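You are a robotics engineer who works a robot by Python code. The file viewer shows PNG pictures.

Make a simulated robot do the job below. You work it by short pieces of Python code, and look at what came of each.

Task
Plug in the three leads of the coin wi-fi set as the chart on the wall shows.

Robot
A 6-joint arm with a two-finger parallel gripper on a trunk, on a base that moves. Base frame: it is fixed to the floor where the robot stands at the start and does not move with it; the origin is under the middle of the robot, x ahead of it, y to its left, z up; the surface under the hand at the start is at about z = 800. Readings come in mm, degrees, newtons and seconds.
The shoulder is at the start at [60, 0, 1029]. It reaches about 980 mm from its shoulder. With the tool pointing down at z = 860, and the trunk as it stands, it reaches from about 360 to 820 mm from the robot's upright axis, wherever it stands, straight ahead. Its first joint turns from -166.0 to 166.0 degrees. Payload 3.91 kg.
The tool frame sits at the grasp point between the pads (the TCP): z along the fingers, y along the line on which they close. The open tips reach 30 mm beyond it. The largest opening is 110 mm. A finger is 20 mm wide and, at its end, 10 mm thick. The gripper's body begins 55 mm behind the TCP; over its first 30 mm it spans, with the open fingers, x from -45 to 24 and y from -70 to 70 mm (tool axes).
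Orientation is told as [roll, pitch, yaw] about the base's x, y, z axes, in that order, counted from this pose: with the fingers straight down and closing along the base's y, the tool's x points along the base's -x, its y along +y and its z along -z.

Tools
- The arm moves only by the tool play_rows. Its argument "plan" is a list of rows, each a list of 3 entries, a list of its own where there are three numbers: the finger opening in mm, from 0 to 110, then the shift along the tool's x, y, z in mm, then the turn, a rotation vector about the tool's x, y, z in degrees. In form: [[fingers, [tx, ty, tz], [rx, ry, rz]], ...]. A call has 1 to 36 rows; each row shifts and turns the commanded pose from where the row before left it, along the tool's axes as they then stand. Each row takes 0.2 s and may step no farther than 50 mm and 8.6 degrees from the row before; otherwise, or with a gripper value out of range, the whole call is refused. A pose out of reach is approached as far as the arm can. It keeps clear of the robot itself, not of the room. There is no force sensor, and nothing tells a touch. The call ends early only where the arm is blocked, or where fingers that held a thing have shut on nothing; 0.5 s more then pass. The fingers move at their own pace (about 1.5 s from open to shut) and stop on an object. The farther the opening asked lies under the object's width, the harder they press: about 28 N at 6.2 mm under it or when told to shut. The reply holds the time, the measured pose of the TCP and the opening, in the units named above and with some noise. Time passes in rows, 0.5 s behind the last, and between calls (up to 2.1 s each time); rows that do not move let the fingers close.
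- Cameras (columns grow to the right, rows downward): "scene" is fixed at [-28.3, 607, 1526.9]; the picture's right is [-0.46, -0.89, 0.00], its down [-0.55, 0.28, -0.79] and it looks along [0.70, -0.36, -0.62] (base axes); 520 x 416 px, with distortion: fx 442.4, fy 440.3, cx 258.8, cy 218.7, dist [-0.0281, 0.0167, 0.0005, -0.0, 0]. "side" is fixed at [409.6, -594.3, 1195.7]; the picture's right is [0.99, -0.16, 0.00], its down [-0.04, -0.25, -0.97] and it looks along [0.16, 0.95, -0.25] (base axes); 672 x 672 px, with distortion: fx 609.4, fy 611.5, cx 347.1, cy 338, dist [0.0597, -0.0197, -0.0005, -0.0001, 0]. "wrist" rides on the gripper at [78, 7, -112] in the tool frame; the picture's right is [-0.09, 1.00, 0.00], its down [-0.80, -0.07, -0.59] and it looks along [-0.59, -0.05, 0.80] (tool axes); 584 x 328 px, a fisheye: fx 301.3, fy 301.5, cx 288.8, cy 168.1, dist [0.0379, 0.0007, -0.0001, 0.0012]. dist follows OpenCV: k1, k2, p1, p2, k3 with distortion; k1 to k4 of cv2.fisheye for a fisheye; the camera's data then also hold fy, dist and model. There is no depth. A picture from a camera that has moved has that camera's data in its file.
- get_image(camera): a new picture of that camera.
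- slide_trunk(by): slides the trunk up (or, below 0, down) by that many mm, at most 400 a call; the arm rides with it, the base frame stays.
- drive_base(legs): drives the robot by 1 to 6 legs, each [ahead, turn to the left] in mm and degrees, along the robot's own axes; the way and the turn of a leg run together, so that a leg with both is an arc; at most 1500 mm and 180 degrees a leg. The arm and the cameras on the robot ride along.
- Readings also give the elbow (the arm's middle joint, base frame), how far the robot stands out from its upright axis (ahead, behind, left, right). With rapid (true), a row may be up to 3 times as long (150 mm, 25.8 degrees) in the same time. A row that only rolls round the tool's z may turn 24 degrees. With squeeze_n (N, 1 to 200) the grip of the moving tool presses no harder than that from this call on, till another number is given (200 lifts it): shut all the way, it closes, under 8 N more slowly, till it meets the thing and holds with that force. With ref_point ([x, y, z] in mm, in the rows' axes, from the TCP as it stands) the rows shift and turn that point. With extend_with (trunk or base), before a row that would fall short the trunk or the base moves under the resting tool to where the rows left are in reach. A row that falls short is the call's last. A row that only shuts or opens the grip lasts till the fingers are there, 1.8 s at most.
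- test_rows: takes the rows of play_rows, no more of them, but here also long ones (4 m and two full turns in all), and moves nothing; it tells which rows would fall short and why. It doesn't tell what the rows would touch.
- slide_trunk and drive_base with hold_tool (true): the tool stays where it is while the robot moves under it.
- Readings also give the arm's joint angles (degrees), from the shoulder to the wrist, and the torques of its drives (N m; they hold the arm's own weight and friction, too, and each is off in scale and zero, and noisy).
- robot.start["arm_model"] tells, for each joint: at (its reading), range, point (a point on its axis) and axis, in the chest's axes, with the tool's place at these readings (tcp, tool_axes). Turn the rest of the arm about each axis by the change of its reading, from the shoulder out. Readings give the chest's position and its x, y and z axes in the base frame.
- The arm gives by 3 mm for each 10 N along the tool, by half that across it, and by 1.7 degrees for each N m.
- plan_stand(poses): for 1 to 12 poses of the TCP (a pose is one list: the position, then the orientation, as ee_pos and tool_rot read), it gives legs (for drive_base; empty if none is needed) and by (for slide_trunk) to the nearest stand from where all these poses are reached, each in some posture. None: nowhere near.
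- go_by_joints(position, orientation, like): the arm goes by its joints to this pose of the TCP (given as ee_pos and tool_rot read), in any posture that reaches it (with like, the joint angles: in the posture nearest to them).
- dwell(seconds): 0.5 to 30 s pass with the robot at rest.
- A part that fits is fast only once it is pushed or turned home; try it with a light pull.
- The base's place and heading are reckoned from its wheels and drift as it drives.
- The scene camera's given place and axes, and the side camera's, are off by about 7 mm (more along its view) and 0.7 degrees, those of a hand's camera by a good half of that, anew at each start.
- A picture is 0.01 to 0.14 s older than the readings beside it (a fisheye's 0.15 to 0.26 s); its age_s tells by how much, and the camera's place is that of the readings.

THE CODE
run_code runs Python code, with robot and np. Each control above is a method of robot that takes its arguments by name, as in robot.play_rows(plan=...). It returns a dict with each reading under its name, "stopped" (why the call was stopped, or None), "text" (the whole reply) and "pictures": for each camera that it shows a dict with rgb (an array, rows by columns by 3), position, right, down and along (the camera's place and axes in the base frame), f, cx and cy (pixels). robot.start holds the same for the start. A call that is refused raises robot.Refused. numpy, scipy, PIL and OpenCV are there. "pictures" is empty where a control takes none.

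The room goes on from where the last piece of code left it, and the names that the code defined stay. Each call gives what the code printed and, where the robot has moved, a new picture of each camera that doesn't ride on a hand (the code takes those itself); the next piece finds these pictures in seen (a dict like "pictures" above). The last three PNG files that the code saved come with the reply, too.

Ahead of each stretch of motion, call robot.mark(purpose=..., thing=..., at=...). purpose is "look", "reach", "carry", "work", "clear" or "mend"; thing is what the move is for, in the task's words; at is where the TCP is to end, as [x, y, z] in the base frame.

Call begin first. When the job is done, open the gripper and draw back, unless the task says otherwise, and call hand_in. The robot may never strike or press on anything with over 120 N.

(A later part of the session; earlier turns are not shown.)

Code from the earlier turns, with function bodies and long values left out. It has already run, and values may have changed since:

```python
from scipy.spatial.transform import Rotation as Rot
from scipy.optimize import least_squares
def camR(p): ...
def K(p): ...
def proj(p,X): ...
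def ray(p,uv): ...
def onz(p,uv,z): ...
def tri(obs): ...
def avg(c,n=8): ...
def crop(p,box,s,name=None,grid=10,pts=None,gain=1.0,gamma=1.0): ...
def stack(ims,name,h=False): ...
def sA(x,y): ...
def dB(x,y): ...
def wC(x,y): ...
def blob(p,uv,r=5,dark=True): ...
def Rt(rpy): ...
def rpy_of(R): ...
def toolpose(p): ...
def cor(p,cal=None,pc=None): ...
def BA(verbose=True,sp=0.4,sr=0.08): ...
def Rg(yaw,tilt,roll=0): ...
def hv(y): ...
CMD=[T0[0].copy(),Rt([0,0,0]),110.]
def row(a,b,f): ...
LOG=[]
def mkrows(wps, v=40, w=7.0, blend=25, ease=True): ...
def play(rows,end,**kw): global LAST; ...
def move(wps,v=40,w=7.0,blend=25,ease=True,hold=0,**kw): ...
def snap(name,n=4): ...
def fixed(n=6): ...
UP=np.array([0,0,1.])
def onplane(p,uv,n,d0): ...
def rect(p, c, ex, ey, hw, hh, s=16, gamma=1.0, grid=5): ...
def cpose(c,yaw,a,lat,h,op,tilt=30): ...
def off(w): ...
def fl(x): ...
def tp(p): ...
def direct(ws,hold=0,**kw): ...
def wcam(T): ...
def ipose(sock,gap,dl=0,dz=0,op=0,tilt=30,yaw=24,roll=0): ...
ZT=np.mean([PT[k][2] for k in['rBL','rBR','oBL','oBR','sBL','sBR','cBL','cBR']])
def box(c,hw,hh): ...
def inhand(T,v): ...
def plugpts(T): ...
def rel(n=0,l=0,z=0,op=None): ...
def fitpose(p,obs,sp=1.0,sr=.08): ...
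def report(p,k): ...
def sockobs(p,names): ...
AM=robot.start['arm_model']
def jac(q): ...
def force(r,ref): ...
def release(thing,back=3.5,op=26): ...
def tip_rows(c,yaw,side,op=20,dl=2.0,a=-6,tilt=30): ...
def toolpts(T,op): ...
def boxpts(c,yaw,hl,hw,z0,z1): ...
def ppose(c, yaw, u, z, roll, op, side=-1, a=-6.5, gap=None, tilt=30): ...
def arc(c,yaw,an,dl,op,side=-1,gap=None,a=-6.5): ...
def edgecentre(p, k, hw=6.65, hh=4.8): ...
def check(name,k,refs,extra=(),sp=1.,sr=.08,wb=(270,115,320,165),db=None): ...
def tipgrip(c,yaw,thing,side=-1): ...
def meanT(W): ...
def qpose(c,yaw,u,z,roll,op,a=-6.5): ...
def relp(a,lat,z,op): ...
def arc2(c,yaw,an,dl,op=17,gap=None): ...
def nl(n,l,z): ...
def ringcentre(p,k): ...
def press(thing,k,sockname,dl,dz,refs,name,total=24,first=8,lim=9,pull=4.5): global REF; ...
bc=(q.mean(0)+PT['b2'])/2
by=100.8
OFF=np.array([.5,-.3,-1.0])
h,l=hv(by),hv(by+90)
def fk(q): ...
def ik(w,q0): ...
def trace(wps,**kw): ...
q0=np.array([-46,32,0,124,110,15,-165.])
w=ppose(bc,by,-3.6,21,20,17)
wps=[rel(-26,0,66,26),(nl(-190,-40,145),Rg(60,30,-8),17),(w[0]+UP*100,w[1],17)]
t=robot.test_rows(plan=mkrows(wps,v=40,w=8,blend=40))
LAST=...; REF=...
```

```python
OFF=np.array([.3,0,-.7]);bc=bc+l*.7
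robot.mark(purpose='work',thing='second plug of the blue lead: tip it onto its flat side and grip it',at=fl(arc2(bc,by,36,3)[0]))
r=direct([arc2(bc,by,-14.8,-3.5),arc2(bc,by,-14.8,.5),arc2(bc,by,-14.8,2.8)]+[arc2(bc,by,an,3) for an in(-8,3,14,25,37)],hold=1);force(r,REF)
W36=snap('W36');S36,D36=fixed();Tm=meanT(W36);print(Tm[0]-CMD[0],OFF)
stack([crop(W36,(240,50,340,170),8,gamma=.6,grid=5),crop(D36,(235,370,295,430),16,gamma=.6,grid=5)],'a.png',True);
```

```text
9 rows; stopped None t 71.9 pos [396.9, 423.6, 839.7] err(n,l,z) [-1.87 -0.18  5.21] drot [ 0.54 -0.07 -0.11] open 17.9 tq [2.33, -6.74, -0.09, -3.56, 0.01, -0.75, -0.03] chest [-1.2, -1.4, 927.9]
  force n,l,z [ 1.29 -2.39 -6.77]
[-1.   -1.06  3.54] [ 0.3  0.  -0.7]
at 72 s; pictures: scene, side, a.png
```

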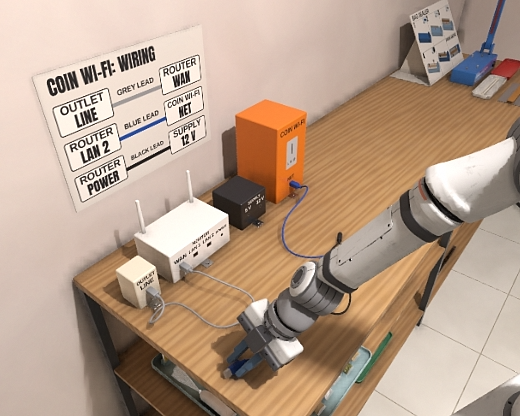

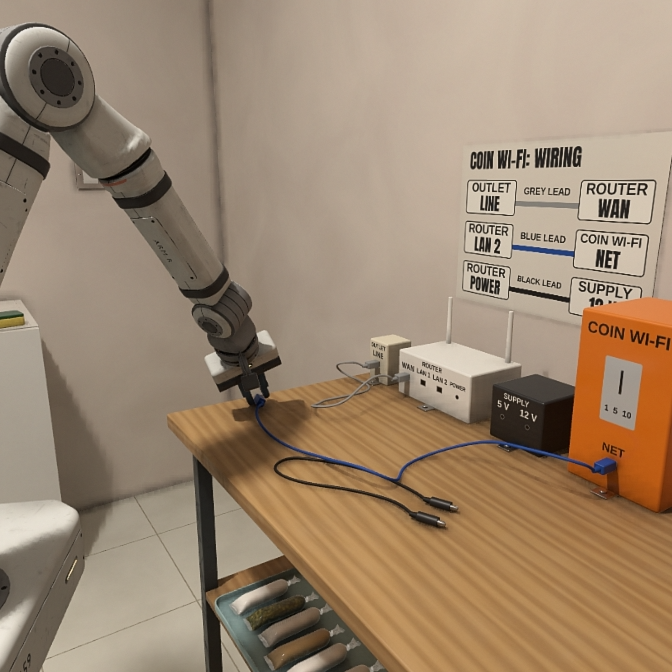

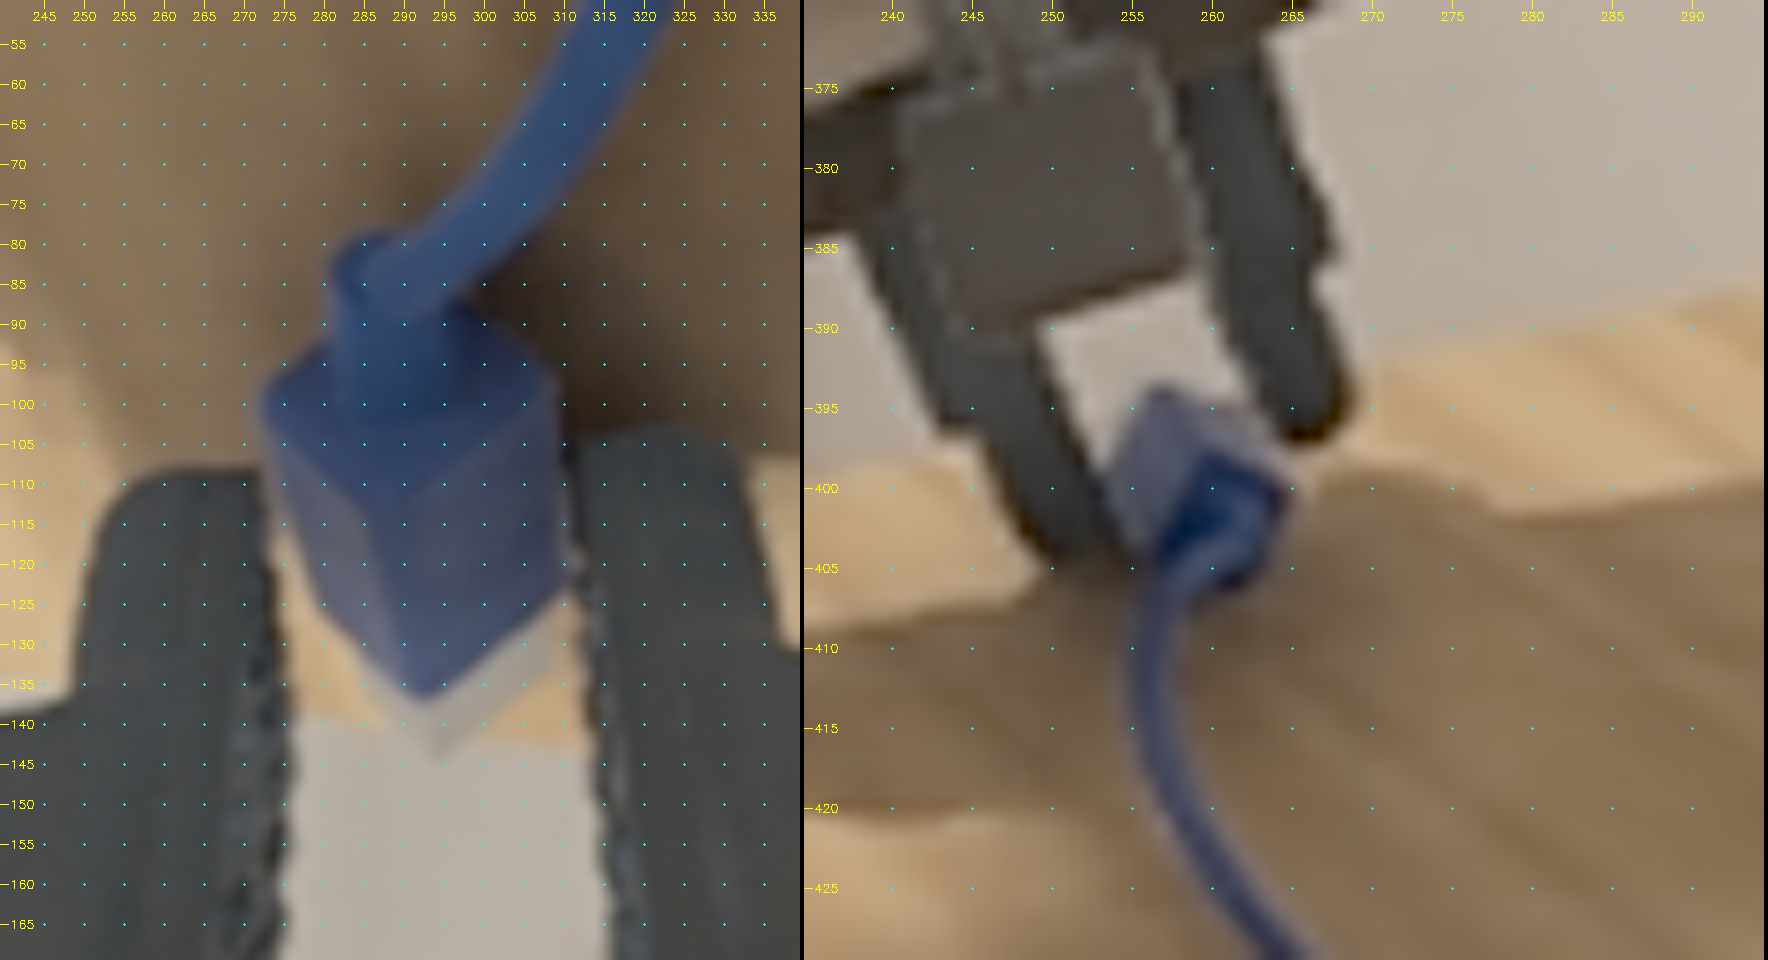

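```python
W37=snap('W37');df=np.abs(W37['fl'][90:150,270:312]-W36['fl'][90:150,270:312]).mean();print(df,toolpose(W37)[0]-CMD[0])
if df<4:
    r=direct([relp(0,-3,0,17),relp(0,-6,-.3,17)],hold=1);force(r,REF)
W38=snap('W38');S38,D38=fixed();Tm=meanT(W38);print(Tm[0]-CMD[0],OFF)
stack([crop(W38,(240,50,340,170),8,gamma=.6,grid=5),crop(D38,(235,370,295,430),16,gamma=.6,grid=5)],'a.png',True);
```

```text
0.4432208994708995 [-0.36 -1.19  2.96]
3 rows; stopped None t 72.6 pos [401.3, 424.3, 838.4] err(n,l,z) [-3.41  0.04  4.21] drot [0.47 0.38 0.12] open 17.9 tq [3.21, -6.75, -0.25, -4.49, -0.14, -1.12, 0.01] chest [-1.5, -1.5, 927.9]
  force n,l,z [ 3.19 -3.12 -6.77]
[-2.44 -0.98  3.75] [ 0.3  0.  -0.7]
at 73 s; pictures: scene, side, a.png
```

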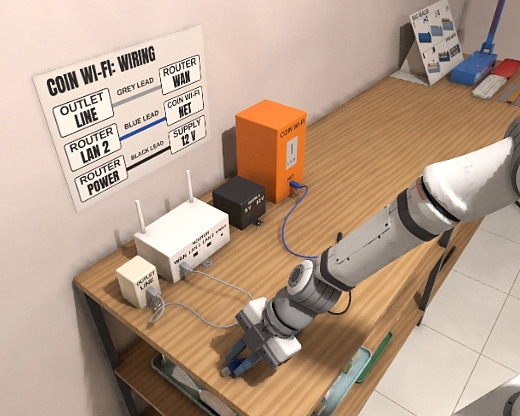

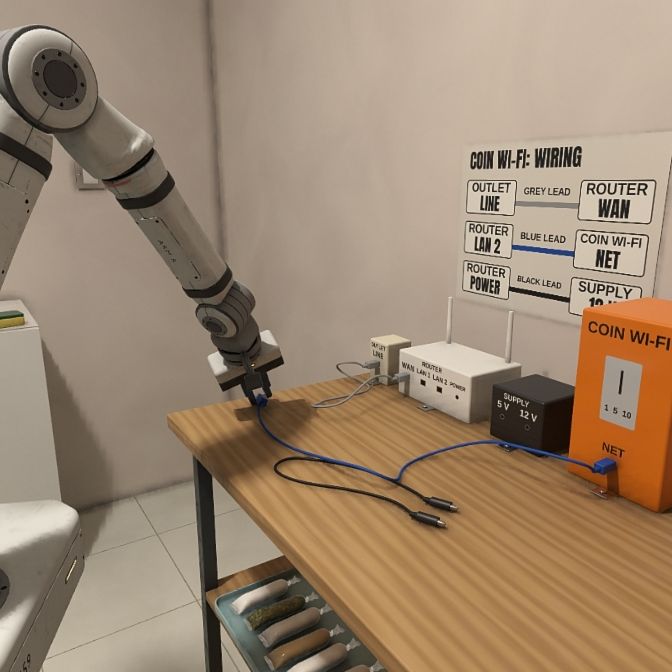

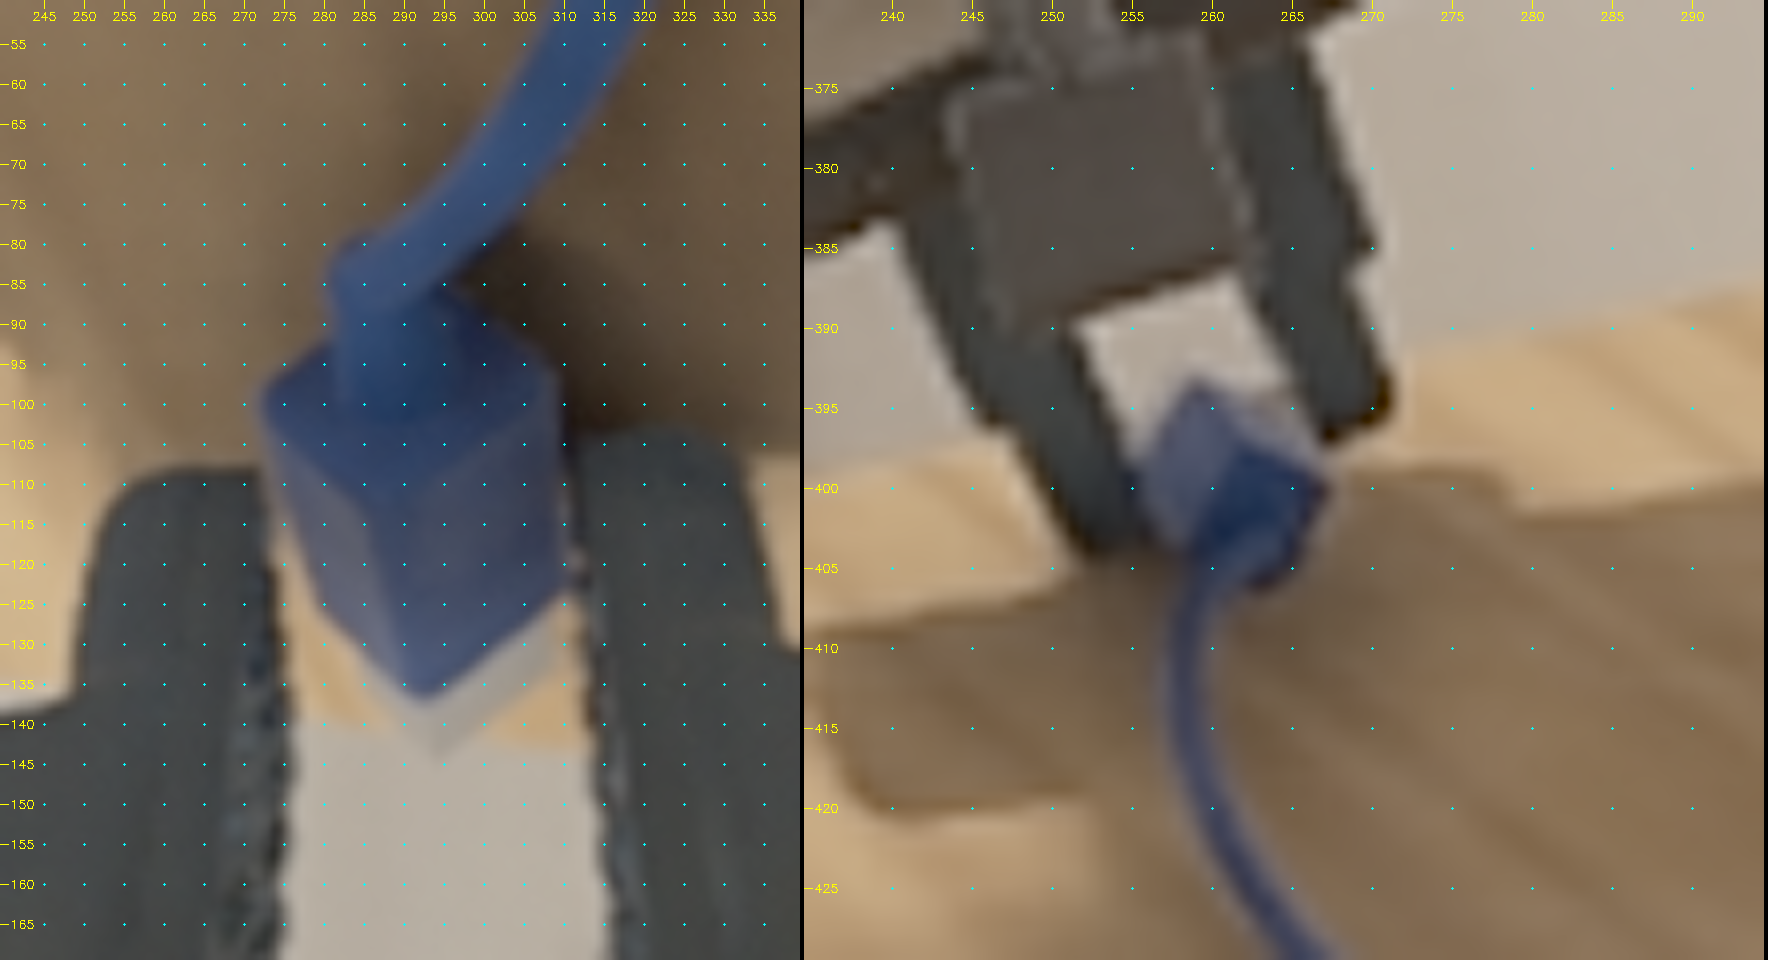

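```python
r=direct([relp(0,-1.5,0,17),relp(0,-4,0,17)],hold=1,squeeze_n=1);force(r,REF)
W39=snap('W39');S39,D39=fixed();Tm=meanT(W39);print(Tm[0]-CMD[0],OFF)
stack([crop(W39,(240,50,340,170),8,gamma=.6,grid=5),crop(D39,(235,370,295,430),16,gamma=.6,grid=5)],'a.png',True);
```

```text
3 rows; stopped None t 73.4 pos [406.4, 425.2, 839.5] err(n,l,z) [-2.28 -0.29  5.31] drot [ 0.45 -0.11  0.29] open 17.9 tq [3.02, -7.46, 0.04, -4.69, 0.09, -1.06, -0.06] chest [-1.3, -1.3, 927.9]
  force n,l,z [ 3.12 -2.92 -5.72]
[-1.18 -0.94  3.4 ] [ 0.3  0.  -0.7]
at 73 s; pictures: scene, side, a.png
```

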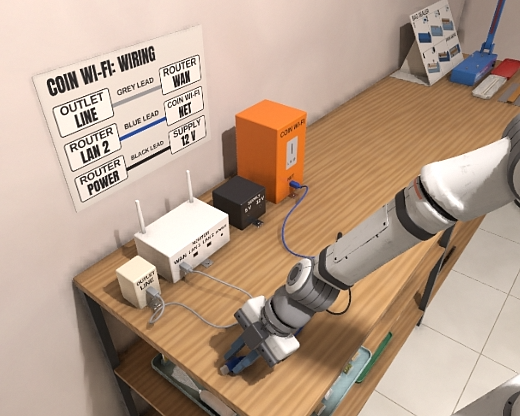

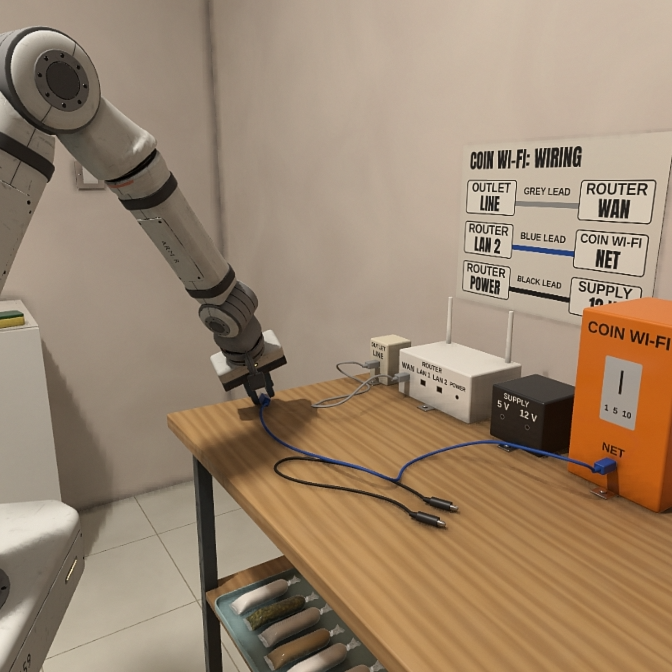

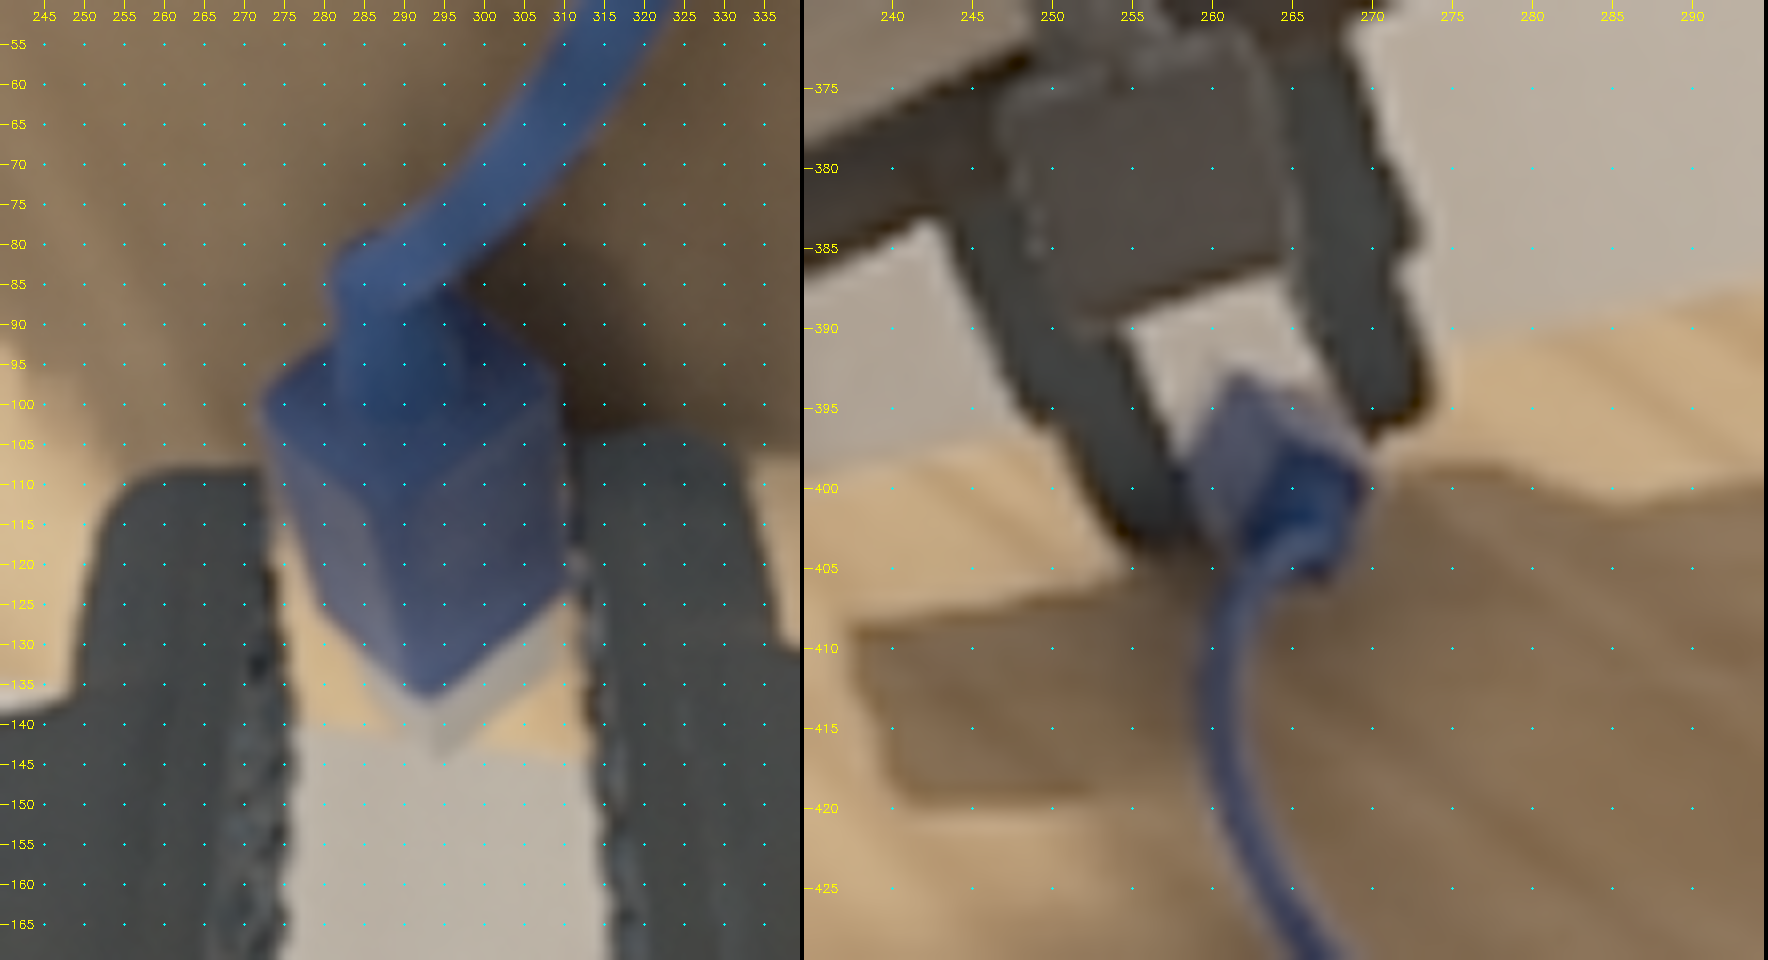

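```python
r=direct([relp(0,-.5,0,20.2),relp(0,-1,0,20.2),relp(0,-1,0,17)],hold=1,squeeze_n=200) if False else direct([relp(0,-.7,0,20.2),relp(0,-1.2,0,17)],hold=2,squeeze_n=200)
force(r,REF)
W40=snap('W40');S40,D40=fixed();Tm=meanT(W40);print(Tm[0]-CMD[0],OFF)
stack([crop(W40,(240,50,340,170),8,gamma=.6,grid=5),crop(D40,(235,370,295,430),16,gamma=.6,grid=5)],'a.png',True);
```

```text
4 rows; stopped stopped in row 2: the held thing left the tool; the commanded pose is now the measured one t 74.9 pos [409.9, 426.2, 835.4] err(n,l,z) [ 0.16 -0.53  1.21] drot [ 0.19  0.26 -0.08] open 17.4 tq [-0.9, -11.14, -0.06, -5.59, 0.23, 0.01, 0.05] chest [0.6, 0.5, 927.7]
  force n,l,z [-0.46 -0.05  0.03]
[ 0.19 -0.16  0.19] [ 0.3  0.  -0.7]
at 75 s; pictures: scene, side, a.png
```

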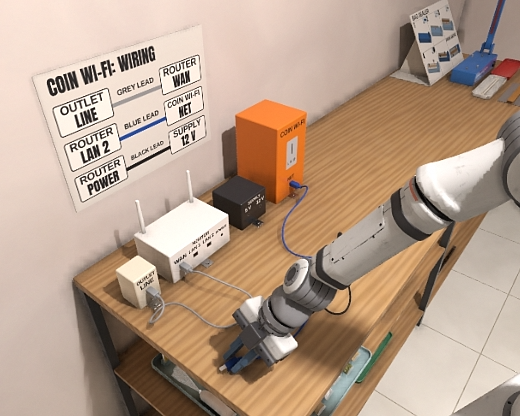

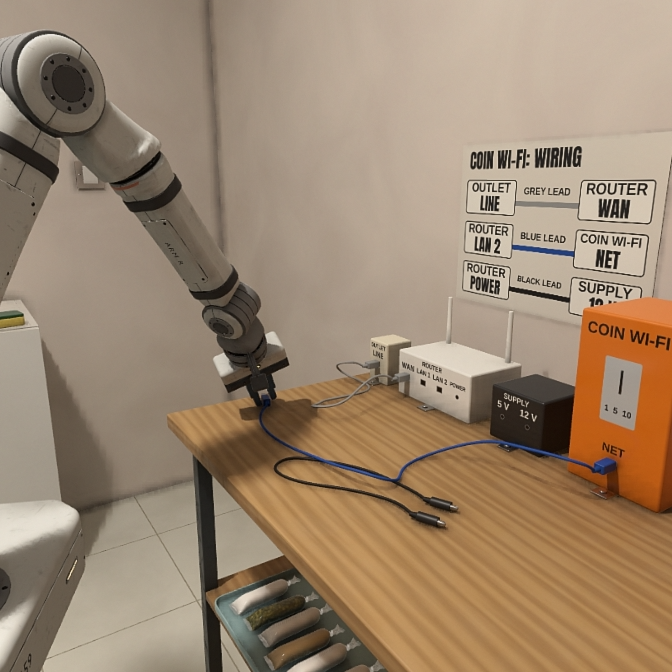

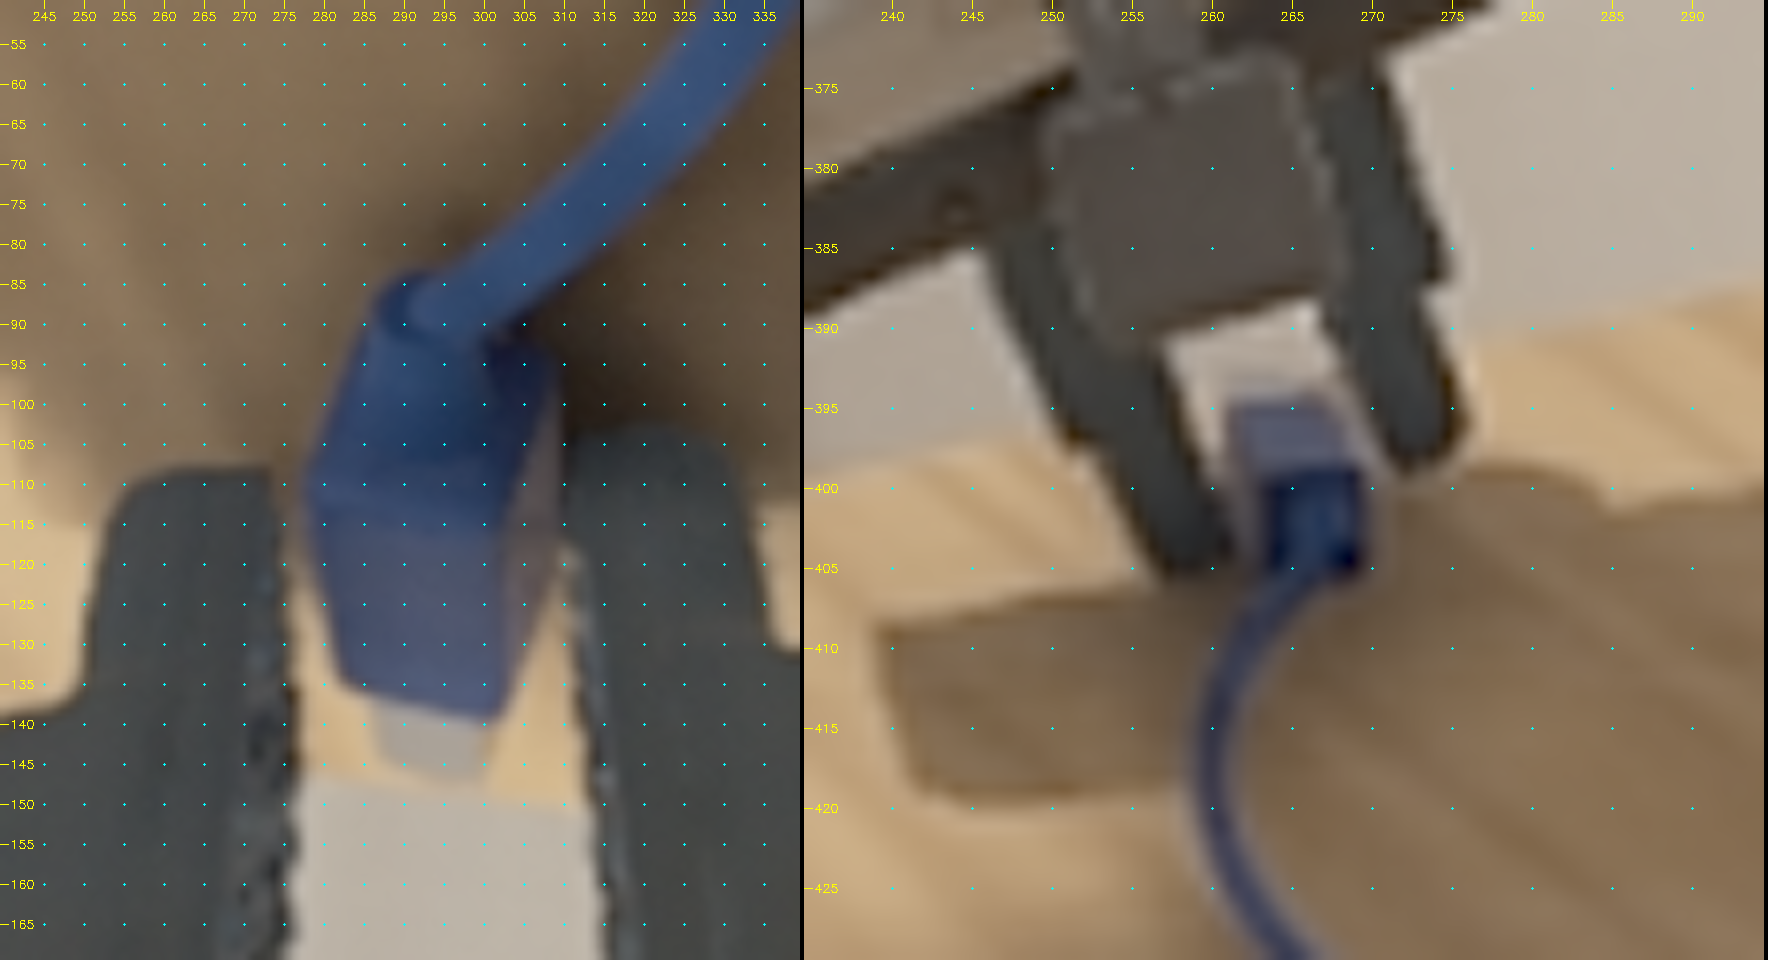

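```python
q=onz(wcam(Tm),[(277.3,111),(302,116),(281.3,135.3),(302.3,139.8)],ZT+12.5);bc=q.mean(0);d=q[2]+q[3]-q[0]-q[1];print(q,np.degrees(np.arctan2(d[1],d[0])))
OFF=Tm[0]-CMD[0]
P=Tm[0]+Tm[1]@np.array([10,-8.7,30]);print('P u,z,a',-(P-bc)@l-6,P[2]-ZT,(P-bc)@h)
robot.mark(purpose='mend',thing='second plug of the blue lead: tip it onto its flat side and grip it',at=fl(arc2(bc,by,36,3)[0]))
r=direct([ppose(bc,by,3.5,13,20,22),ppose(bc,by,1.5,18,20,22),ppose(bc,by,-2,18,20,18.7),ppose(bc,by,-4.2,16,20,18.7)],hold=2);REF=r
W41=snap('W41');S41,D41=fixed();Tm=meanT(W41);print(Tm[0]-CMD[0],OFF)
pts=toolpts(Tm,r['opening'])+boxpts(bc,by,13,6,ZT-1,ZT+12.5)
stack([crop(W41,(240,50,340,170),8,gamma=.7,grid=5,pts=proj(wcam(Tm),pts)),crop(D41,(235,370,295,430),16,gamma=.7,grid=5,pts=proj(cor(D41),pts))],'a.png',True);
```

```text
[[424.2  431.4  812.82]
 [412.14 428.71 812.82]
 [420.23 455.1  812.82]
 [408.5  452.27 812.82]] 99.15443536487231
P u,z,a 3.468662697488675 7.919499206475507 -7.573164309436836
6 rows; stopped None t 76.3 pos [401.9, 424.8, 842.3] err(n,l,z) [ 0.1  -1.49  0.25] drot [ 0.19  0.26 -0.08] open 19.2 tq [-0.36, -11.17, -0.17, -6.18, 0.35, 0.08, 0.02] chest [0.7, 0.6, 927.7]
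[ 1.36 -0.12 -0.76] [ 0.19 -0.16  0.19]
at 76 s; pictures: scene, side, a.png
```

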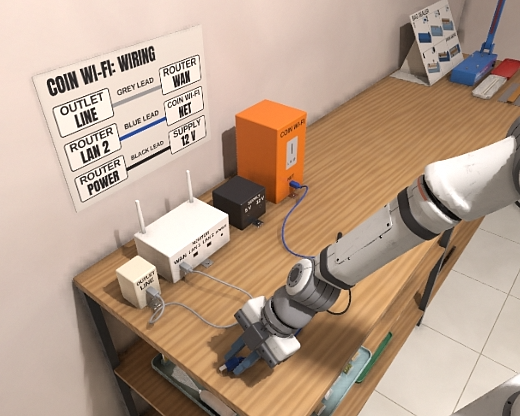

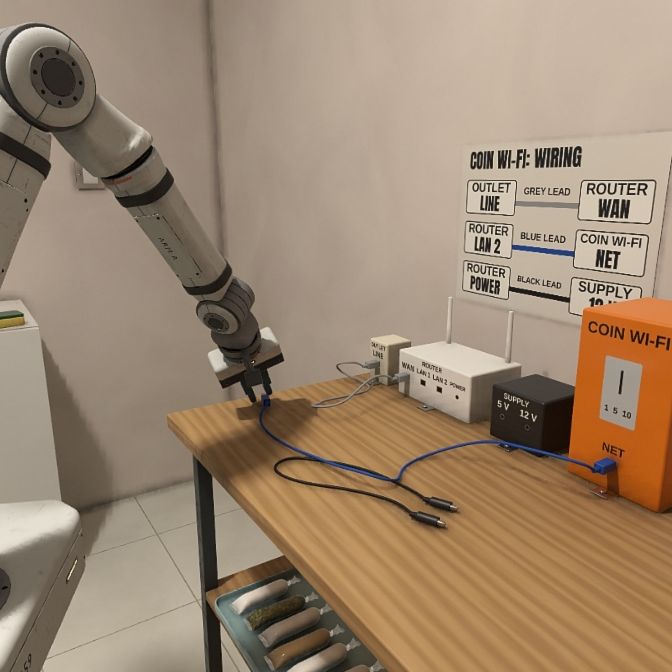

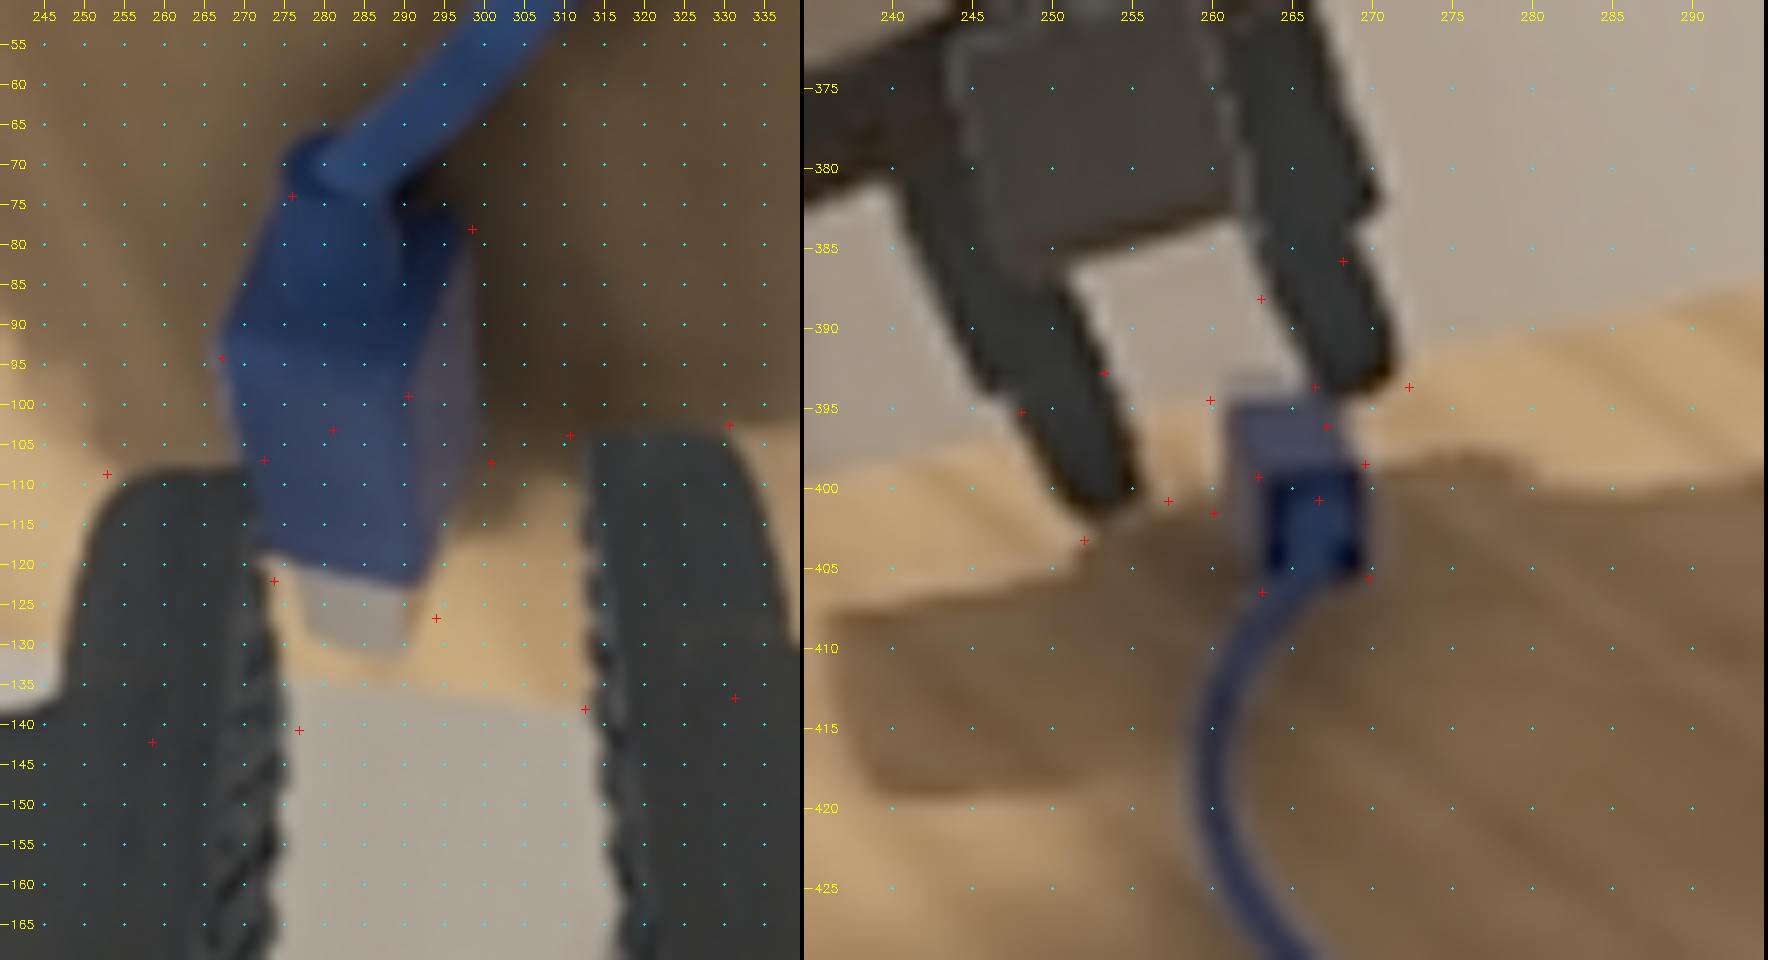

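```python
OFF=np.array([1.0,-.1,-.6]);bc=bc-h*.8
def arc3(an,dl,op=18.7,gap=19.2): return ppose(bc,by,14.3*np.sin(np.radians(an)),14.3*np.cos(np.radians(an))-1-dl,23.5,op,-1,-6.5,gap)
r=direct([arc3(-17,-1),arc3(-17,2.4)]+[arc3(an,2.6) for an in(-9,3,15,26)],hold=1);force(r,REF)
W42=snap('W42');S42,D42=fixed();Tm=meanT(W42);print(Tm[0]-CMD[0],OFF)
stack([crop(W42,(240,50,340,170),8,gamma=.6,grid=5),crop(D42,(235,370,295,430),16,gamma=.6,grid=5)],'a.png',True);
```

```text
7 rows; stopped None t 77.9 pos [408.2, 427.4, 837.9] err(n,l,z) [-0.61  0.81  3.14] drot [ 0.4  -0.15 -0.22] open 19.7 tq [-2.26, -9.68, -0.17, -4.11, 0.13, 0.27, 0.04] chest [0.7, 0.4, 927.7]
  force n,l,z [-2.87  0.7  -2.57]
[0.06 0.63 1.98] [ 1.  -0.1 -0.6]
at 78 s; pictures: scene, side, a.png
```

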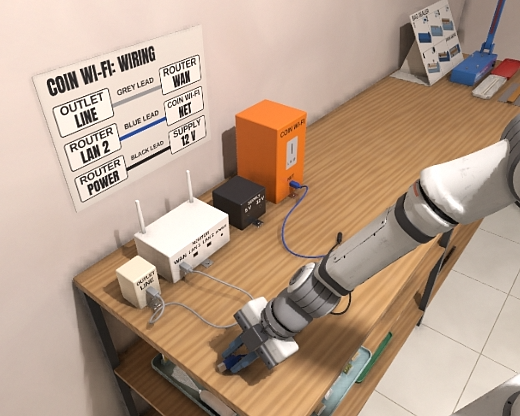

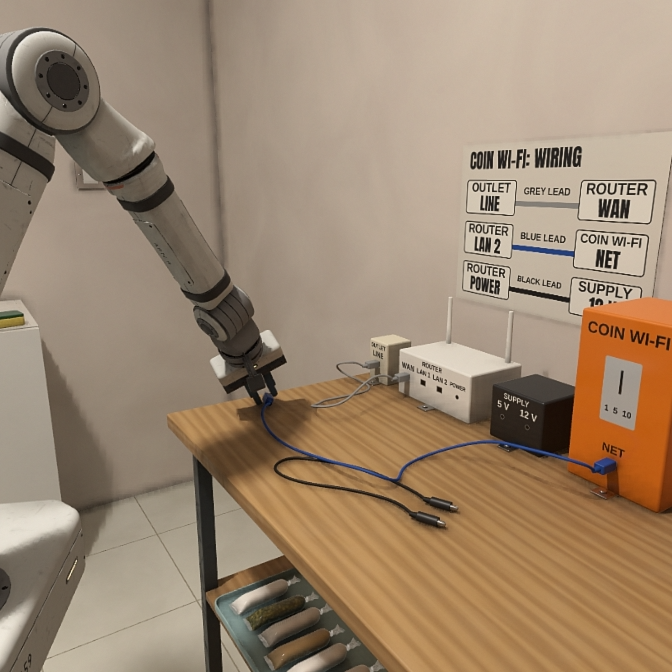

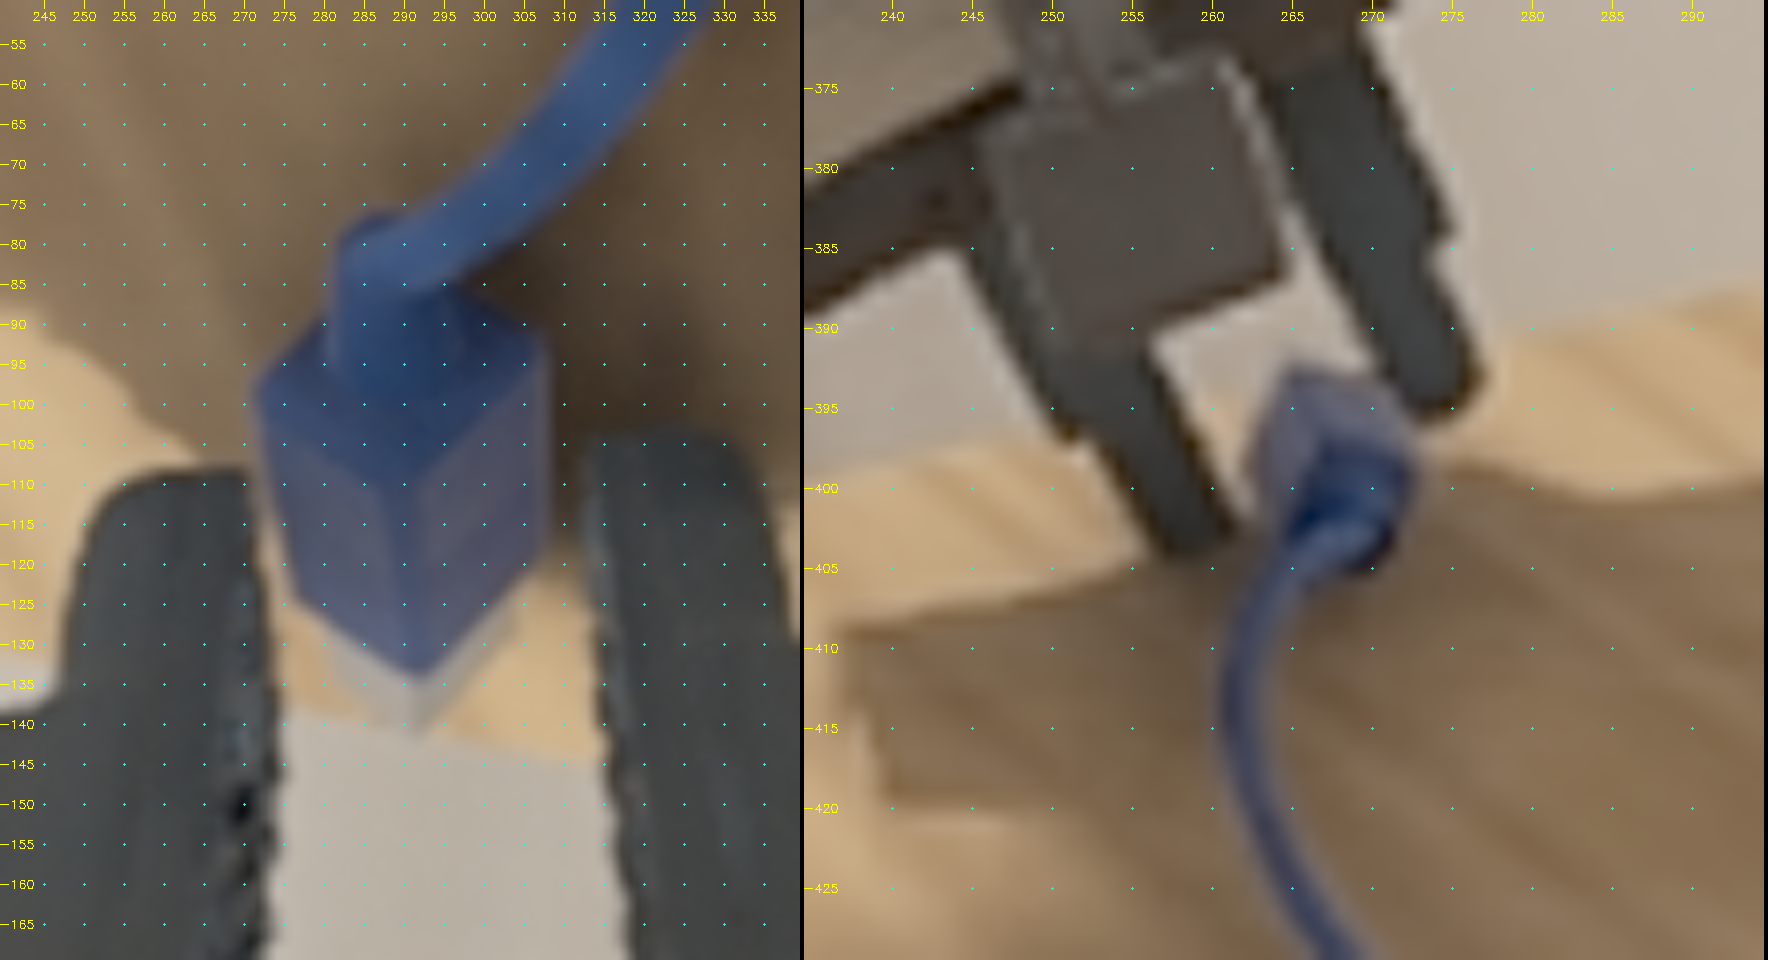

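```python
def pp(u,z,op=18.7,gap=19.5): return ppose(bc,by,u,z,23.5,op,-1,-6.5,gap)
r=direct([pp(1.5,13.5),pp(-3.5,15.5),pp(-4.6,13),pp(-4.6,8),pp(-4.6,7.7)]+[arc3(an,4.8,gap=19.5) for an in(-10,1,12,23)],hold=1);force(r,REF)
W43=snap('W43');S43,D43=fixed();Tm=meanT(W43);print(Tm[0]-CMD[0],OFF)
stack([crop(W43,(240,50,340,170),8,gamma=.6,grid=5),crop(D43,(235,370,295,430),16,gamma=.6,grid=5)],'a.png',True);
```

```text
10 rows; stopped None t 80.0 pos [410.0, 426.0, 837.1] err(n,l,z) [ 1.26 -1.39  4.29] drot [ 0.46 -0.52 -0.21] open 20.1 tq [-3.25, -7.64, 0.04, -2.77, 0.0, 0.42, 0.03] chest [0.6, 0.2, 927.7]
  force n,l,z [-3.52  2.28 -6.14]
[ 1.86 -0.74  2.67] [ 1.  -0.1 -0.6]
at 80 s; pictures: scene, side, a.png
```

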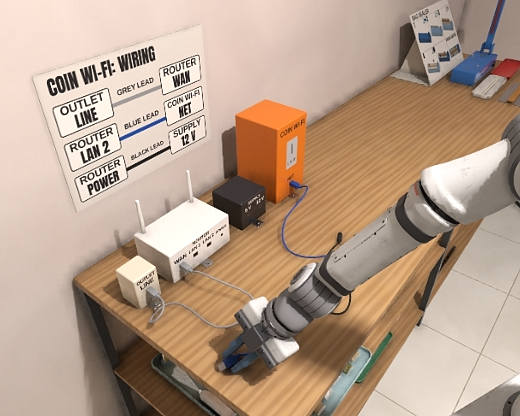

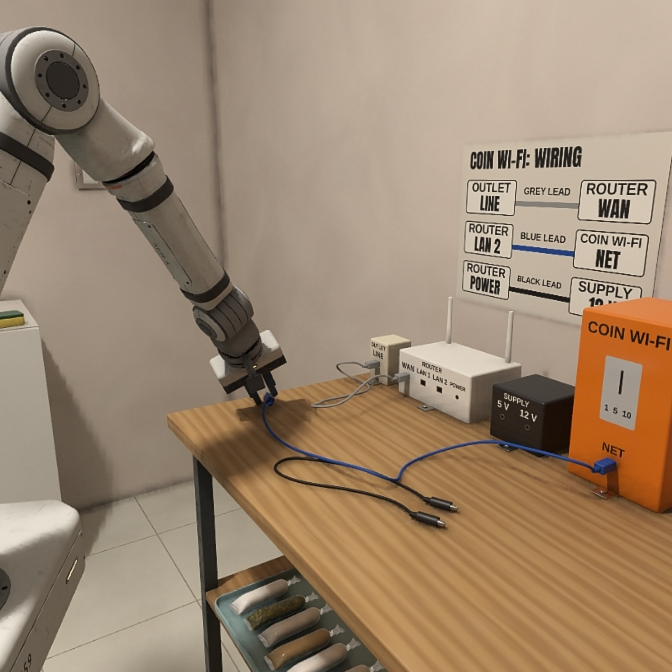

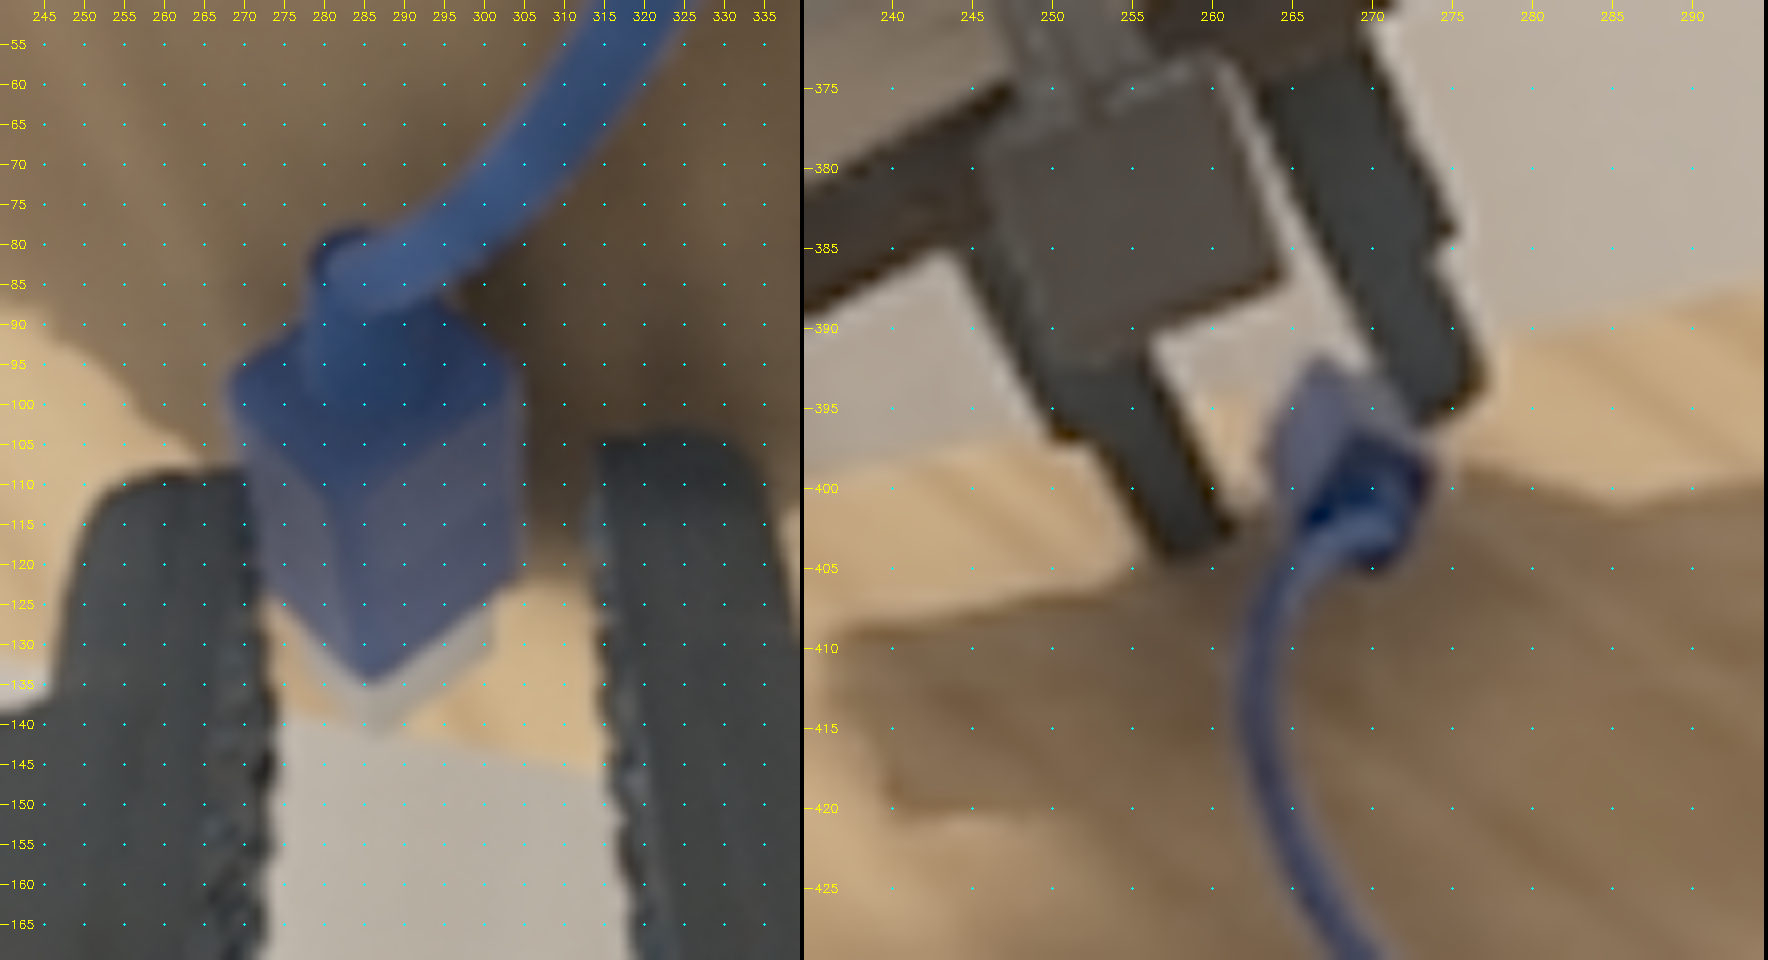

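```python
r=direct([pp(8,7.2,gap=20.1),pp(10.2,7.0,gap=20.1),pp(10.6,7.0,0,gap=16)],hold=2);force(r,REF)
W44=snap('W44');S44,D44=fixed();Tm=meanT(W44);print(Tm[0]-CMD[0],OFF)
stack([crop(W44,(260,70,330,160),9,gamma=.6,grid=5,pts=proj(wcam(Tm),plugpts(Tm))),crop(S44,(205,345,250,390),16,gamma=.9,grid=5,pts=proj(cor(S44),plugpts(Tm)))],'a.png',True);
```

```text
5 rows; stopped None t 81.0 pos [412.9, 427.2, 834.7] err(n,l,z) [-2.04  0.04  1.55] drot [0.3  0.58 0.05] open 14.0 tq [1.3, -8.58, 0.09, -5.23, 0.15, -0.73, -0.09] chest [-0.6, -0.8, 927.2]
  force n,l,z [ 2.24 -1.7  -4.65]
[-2.35 -0.89  0.62] [ 1.  -0.1 -0.6]
at 81 s; pictures: scene, side, a.png
```

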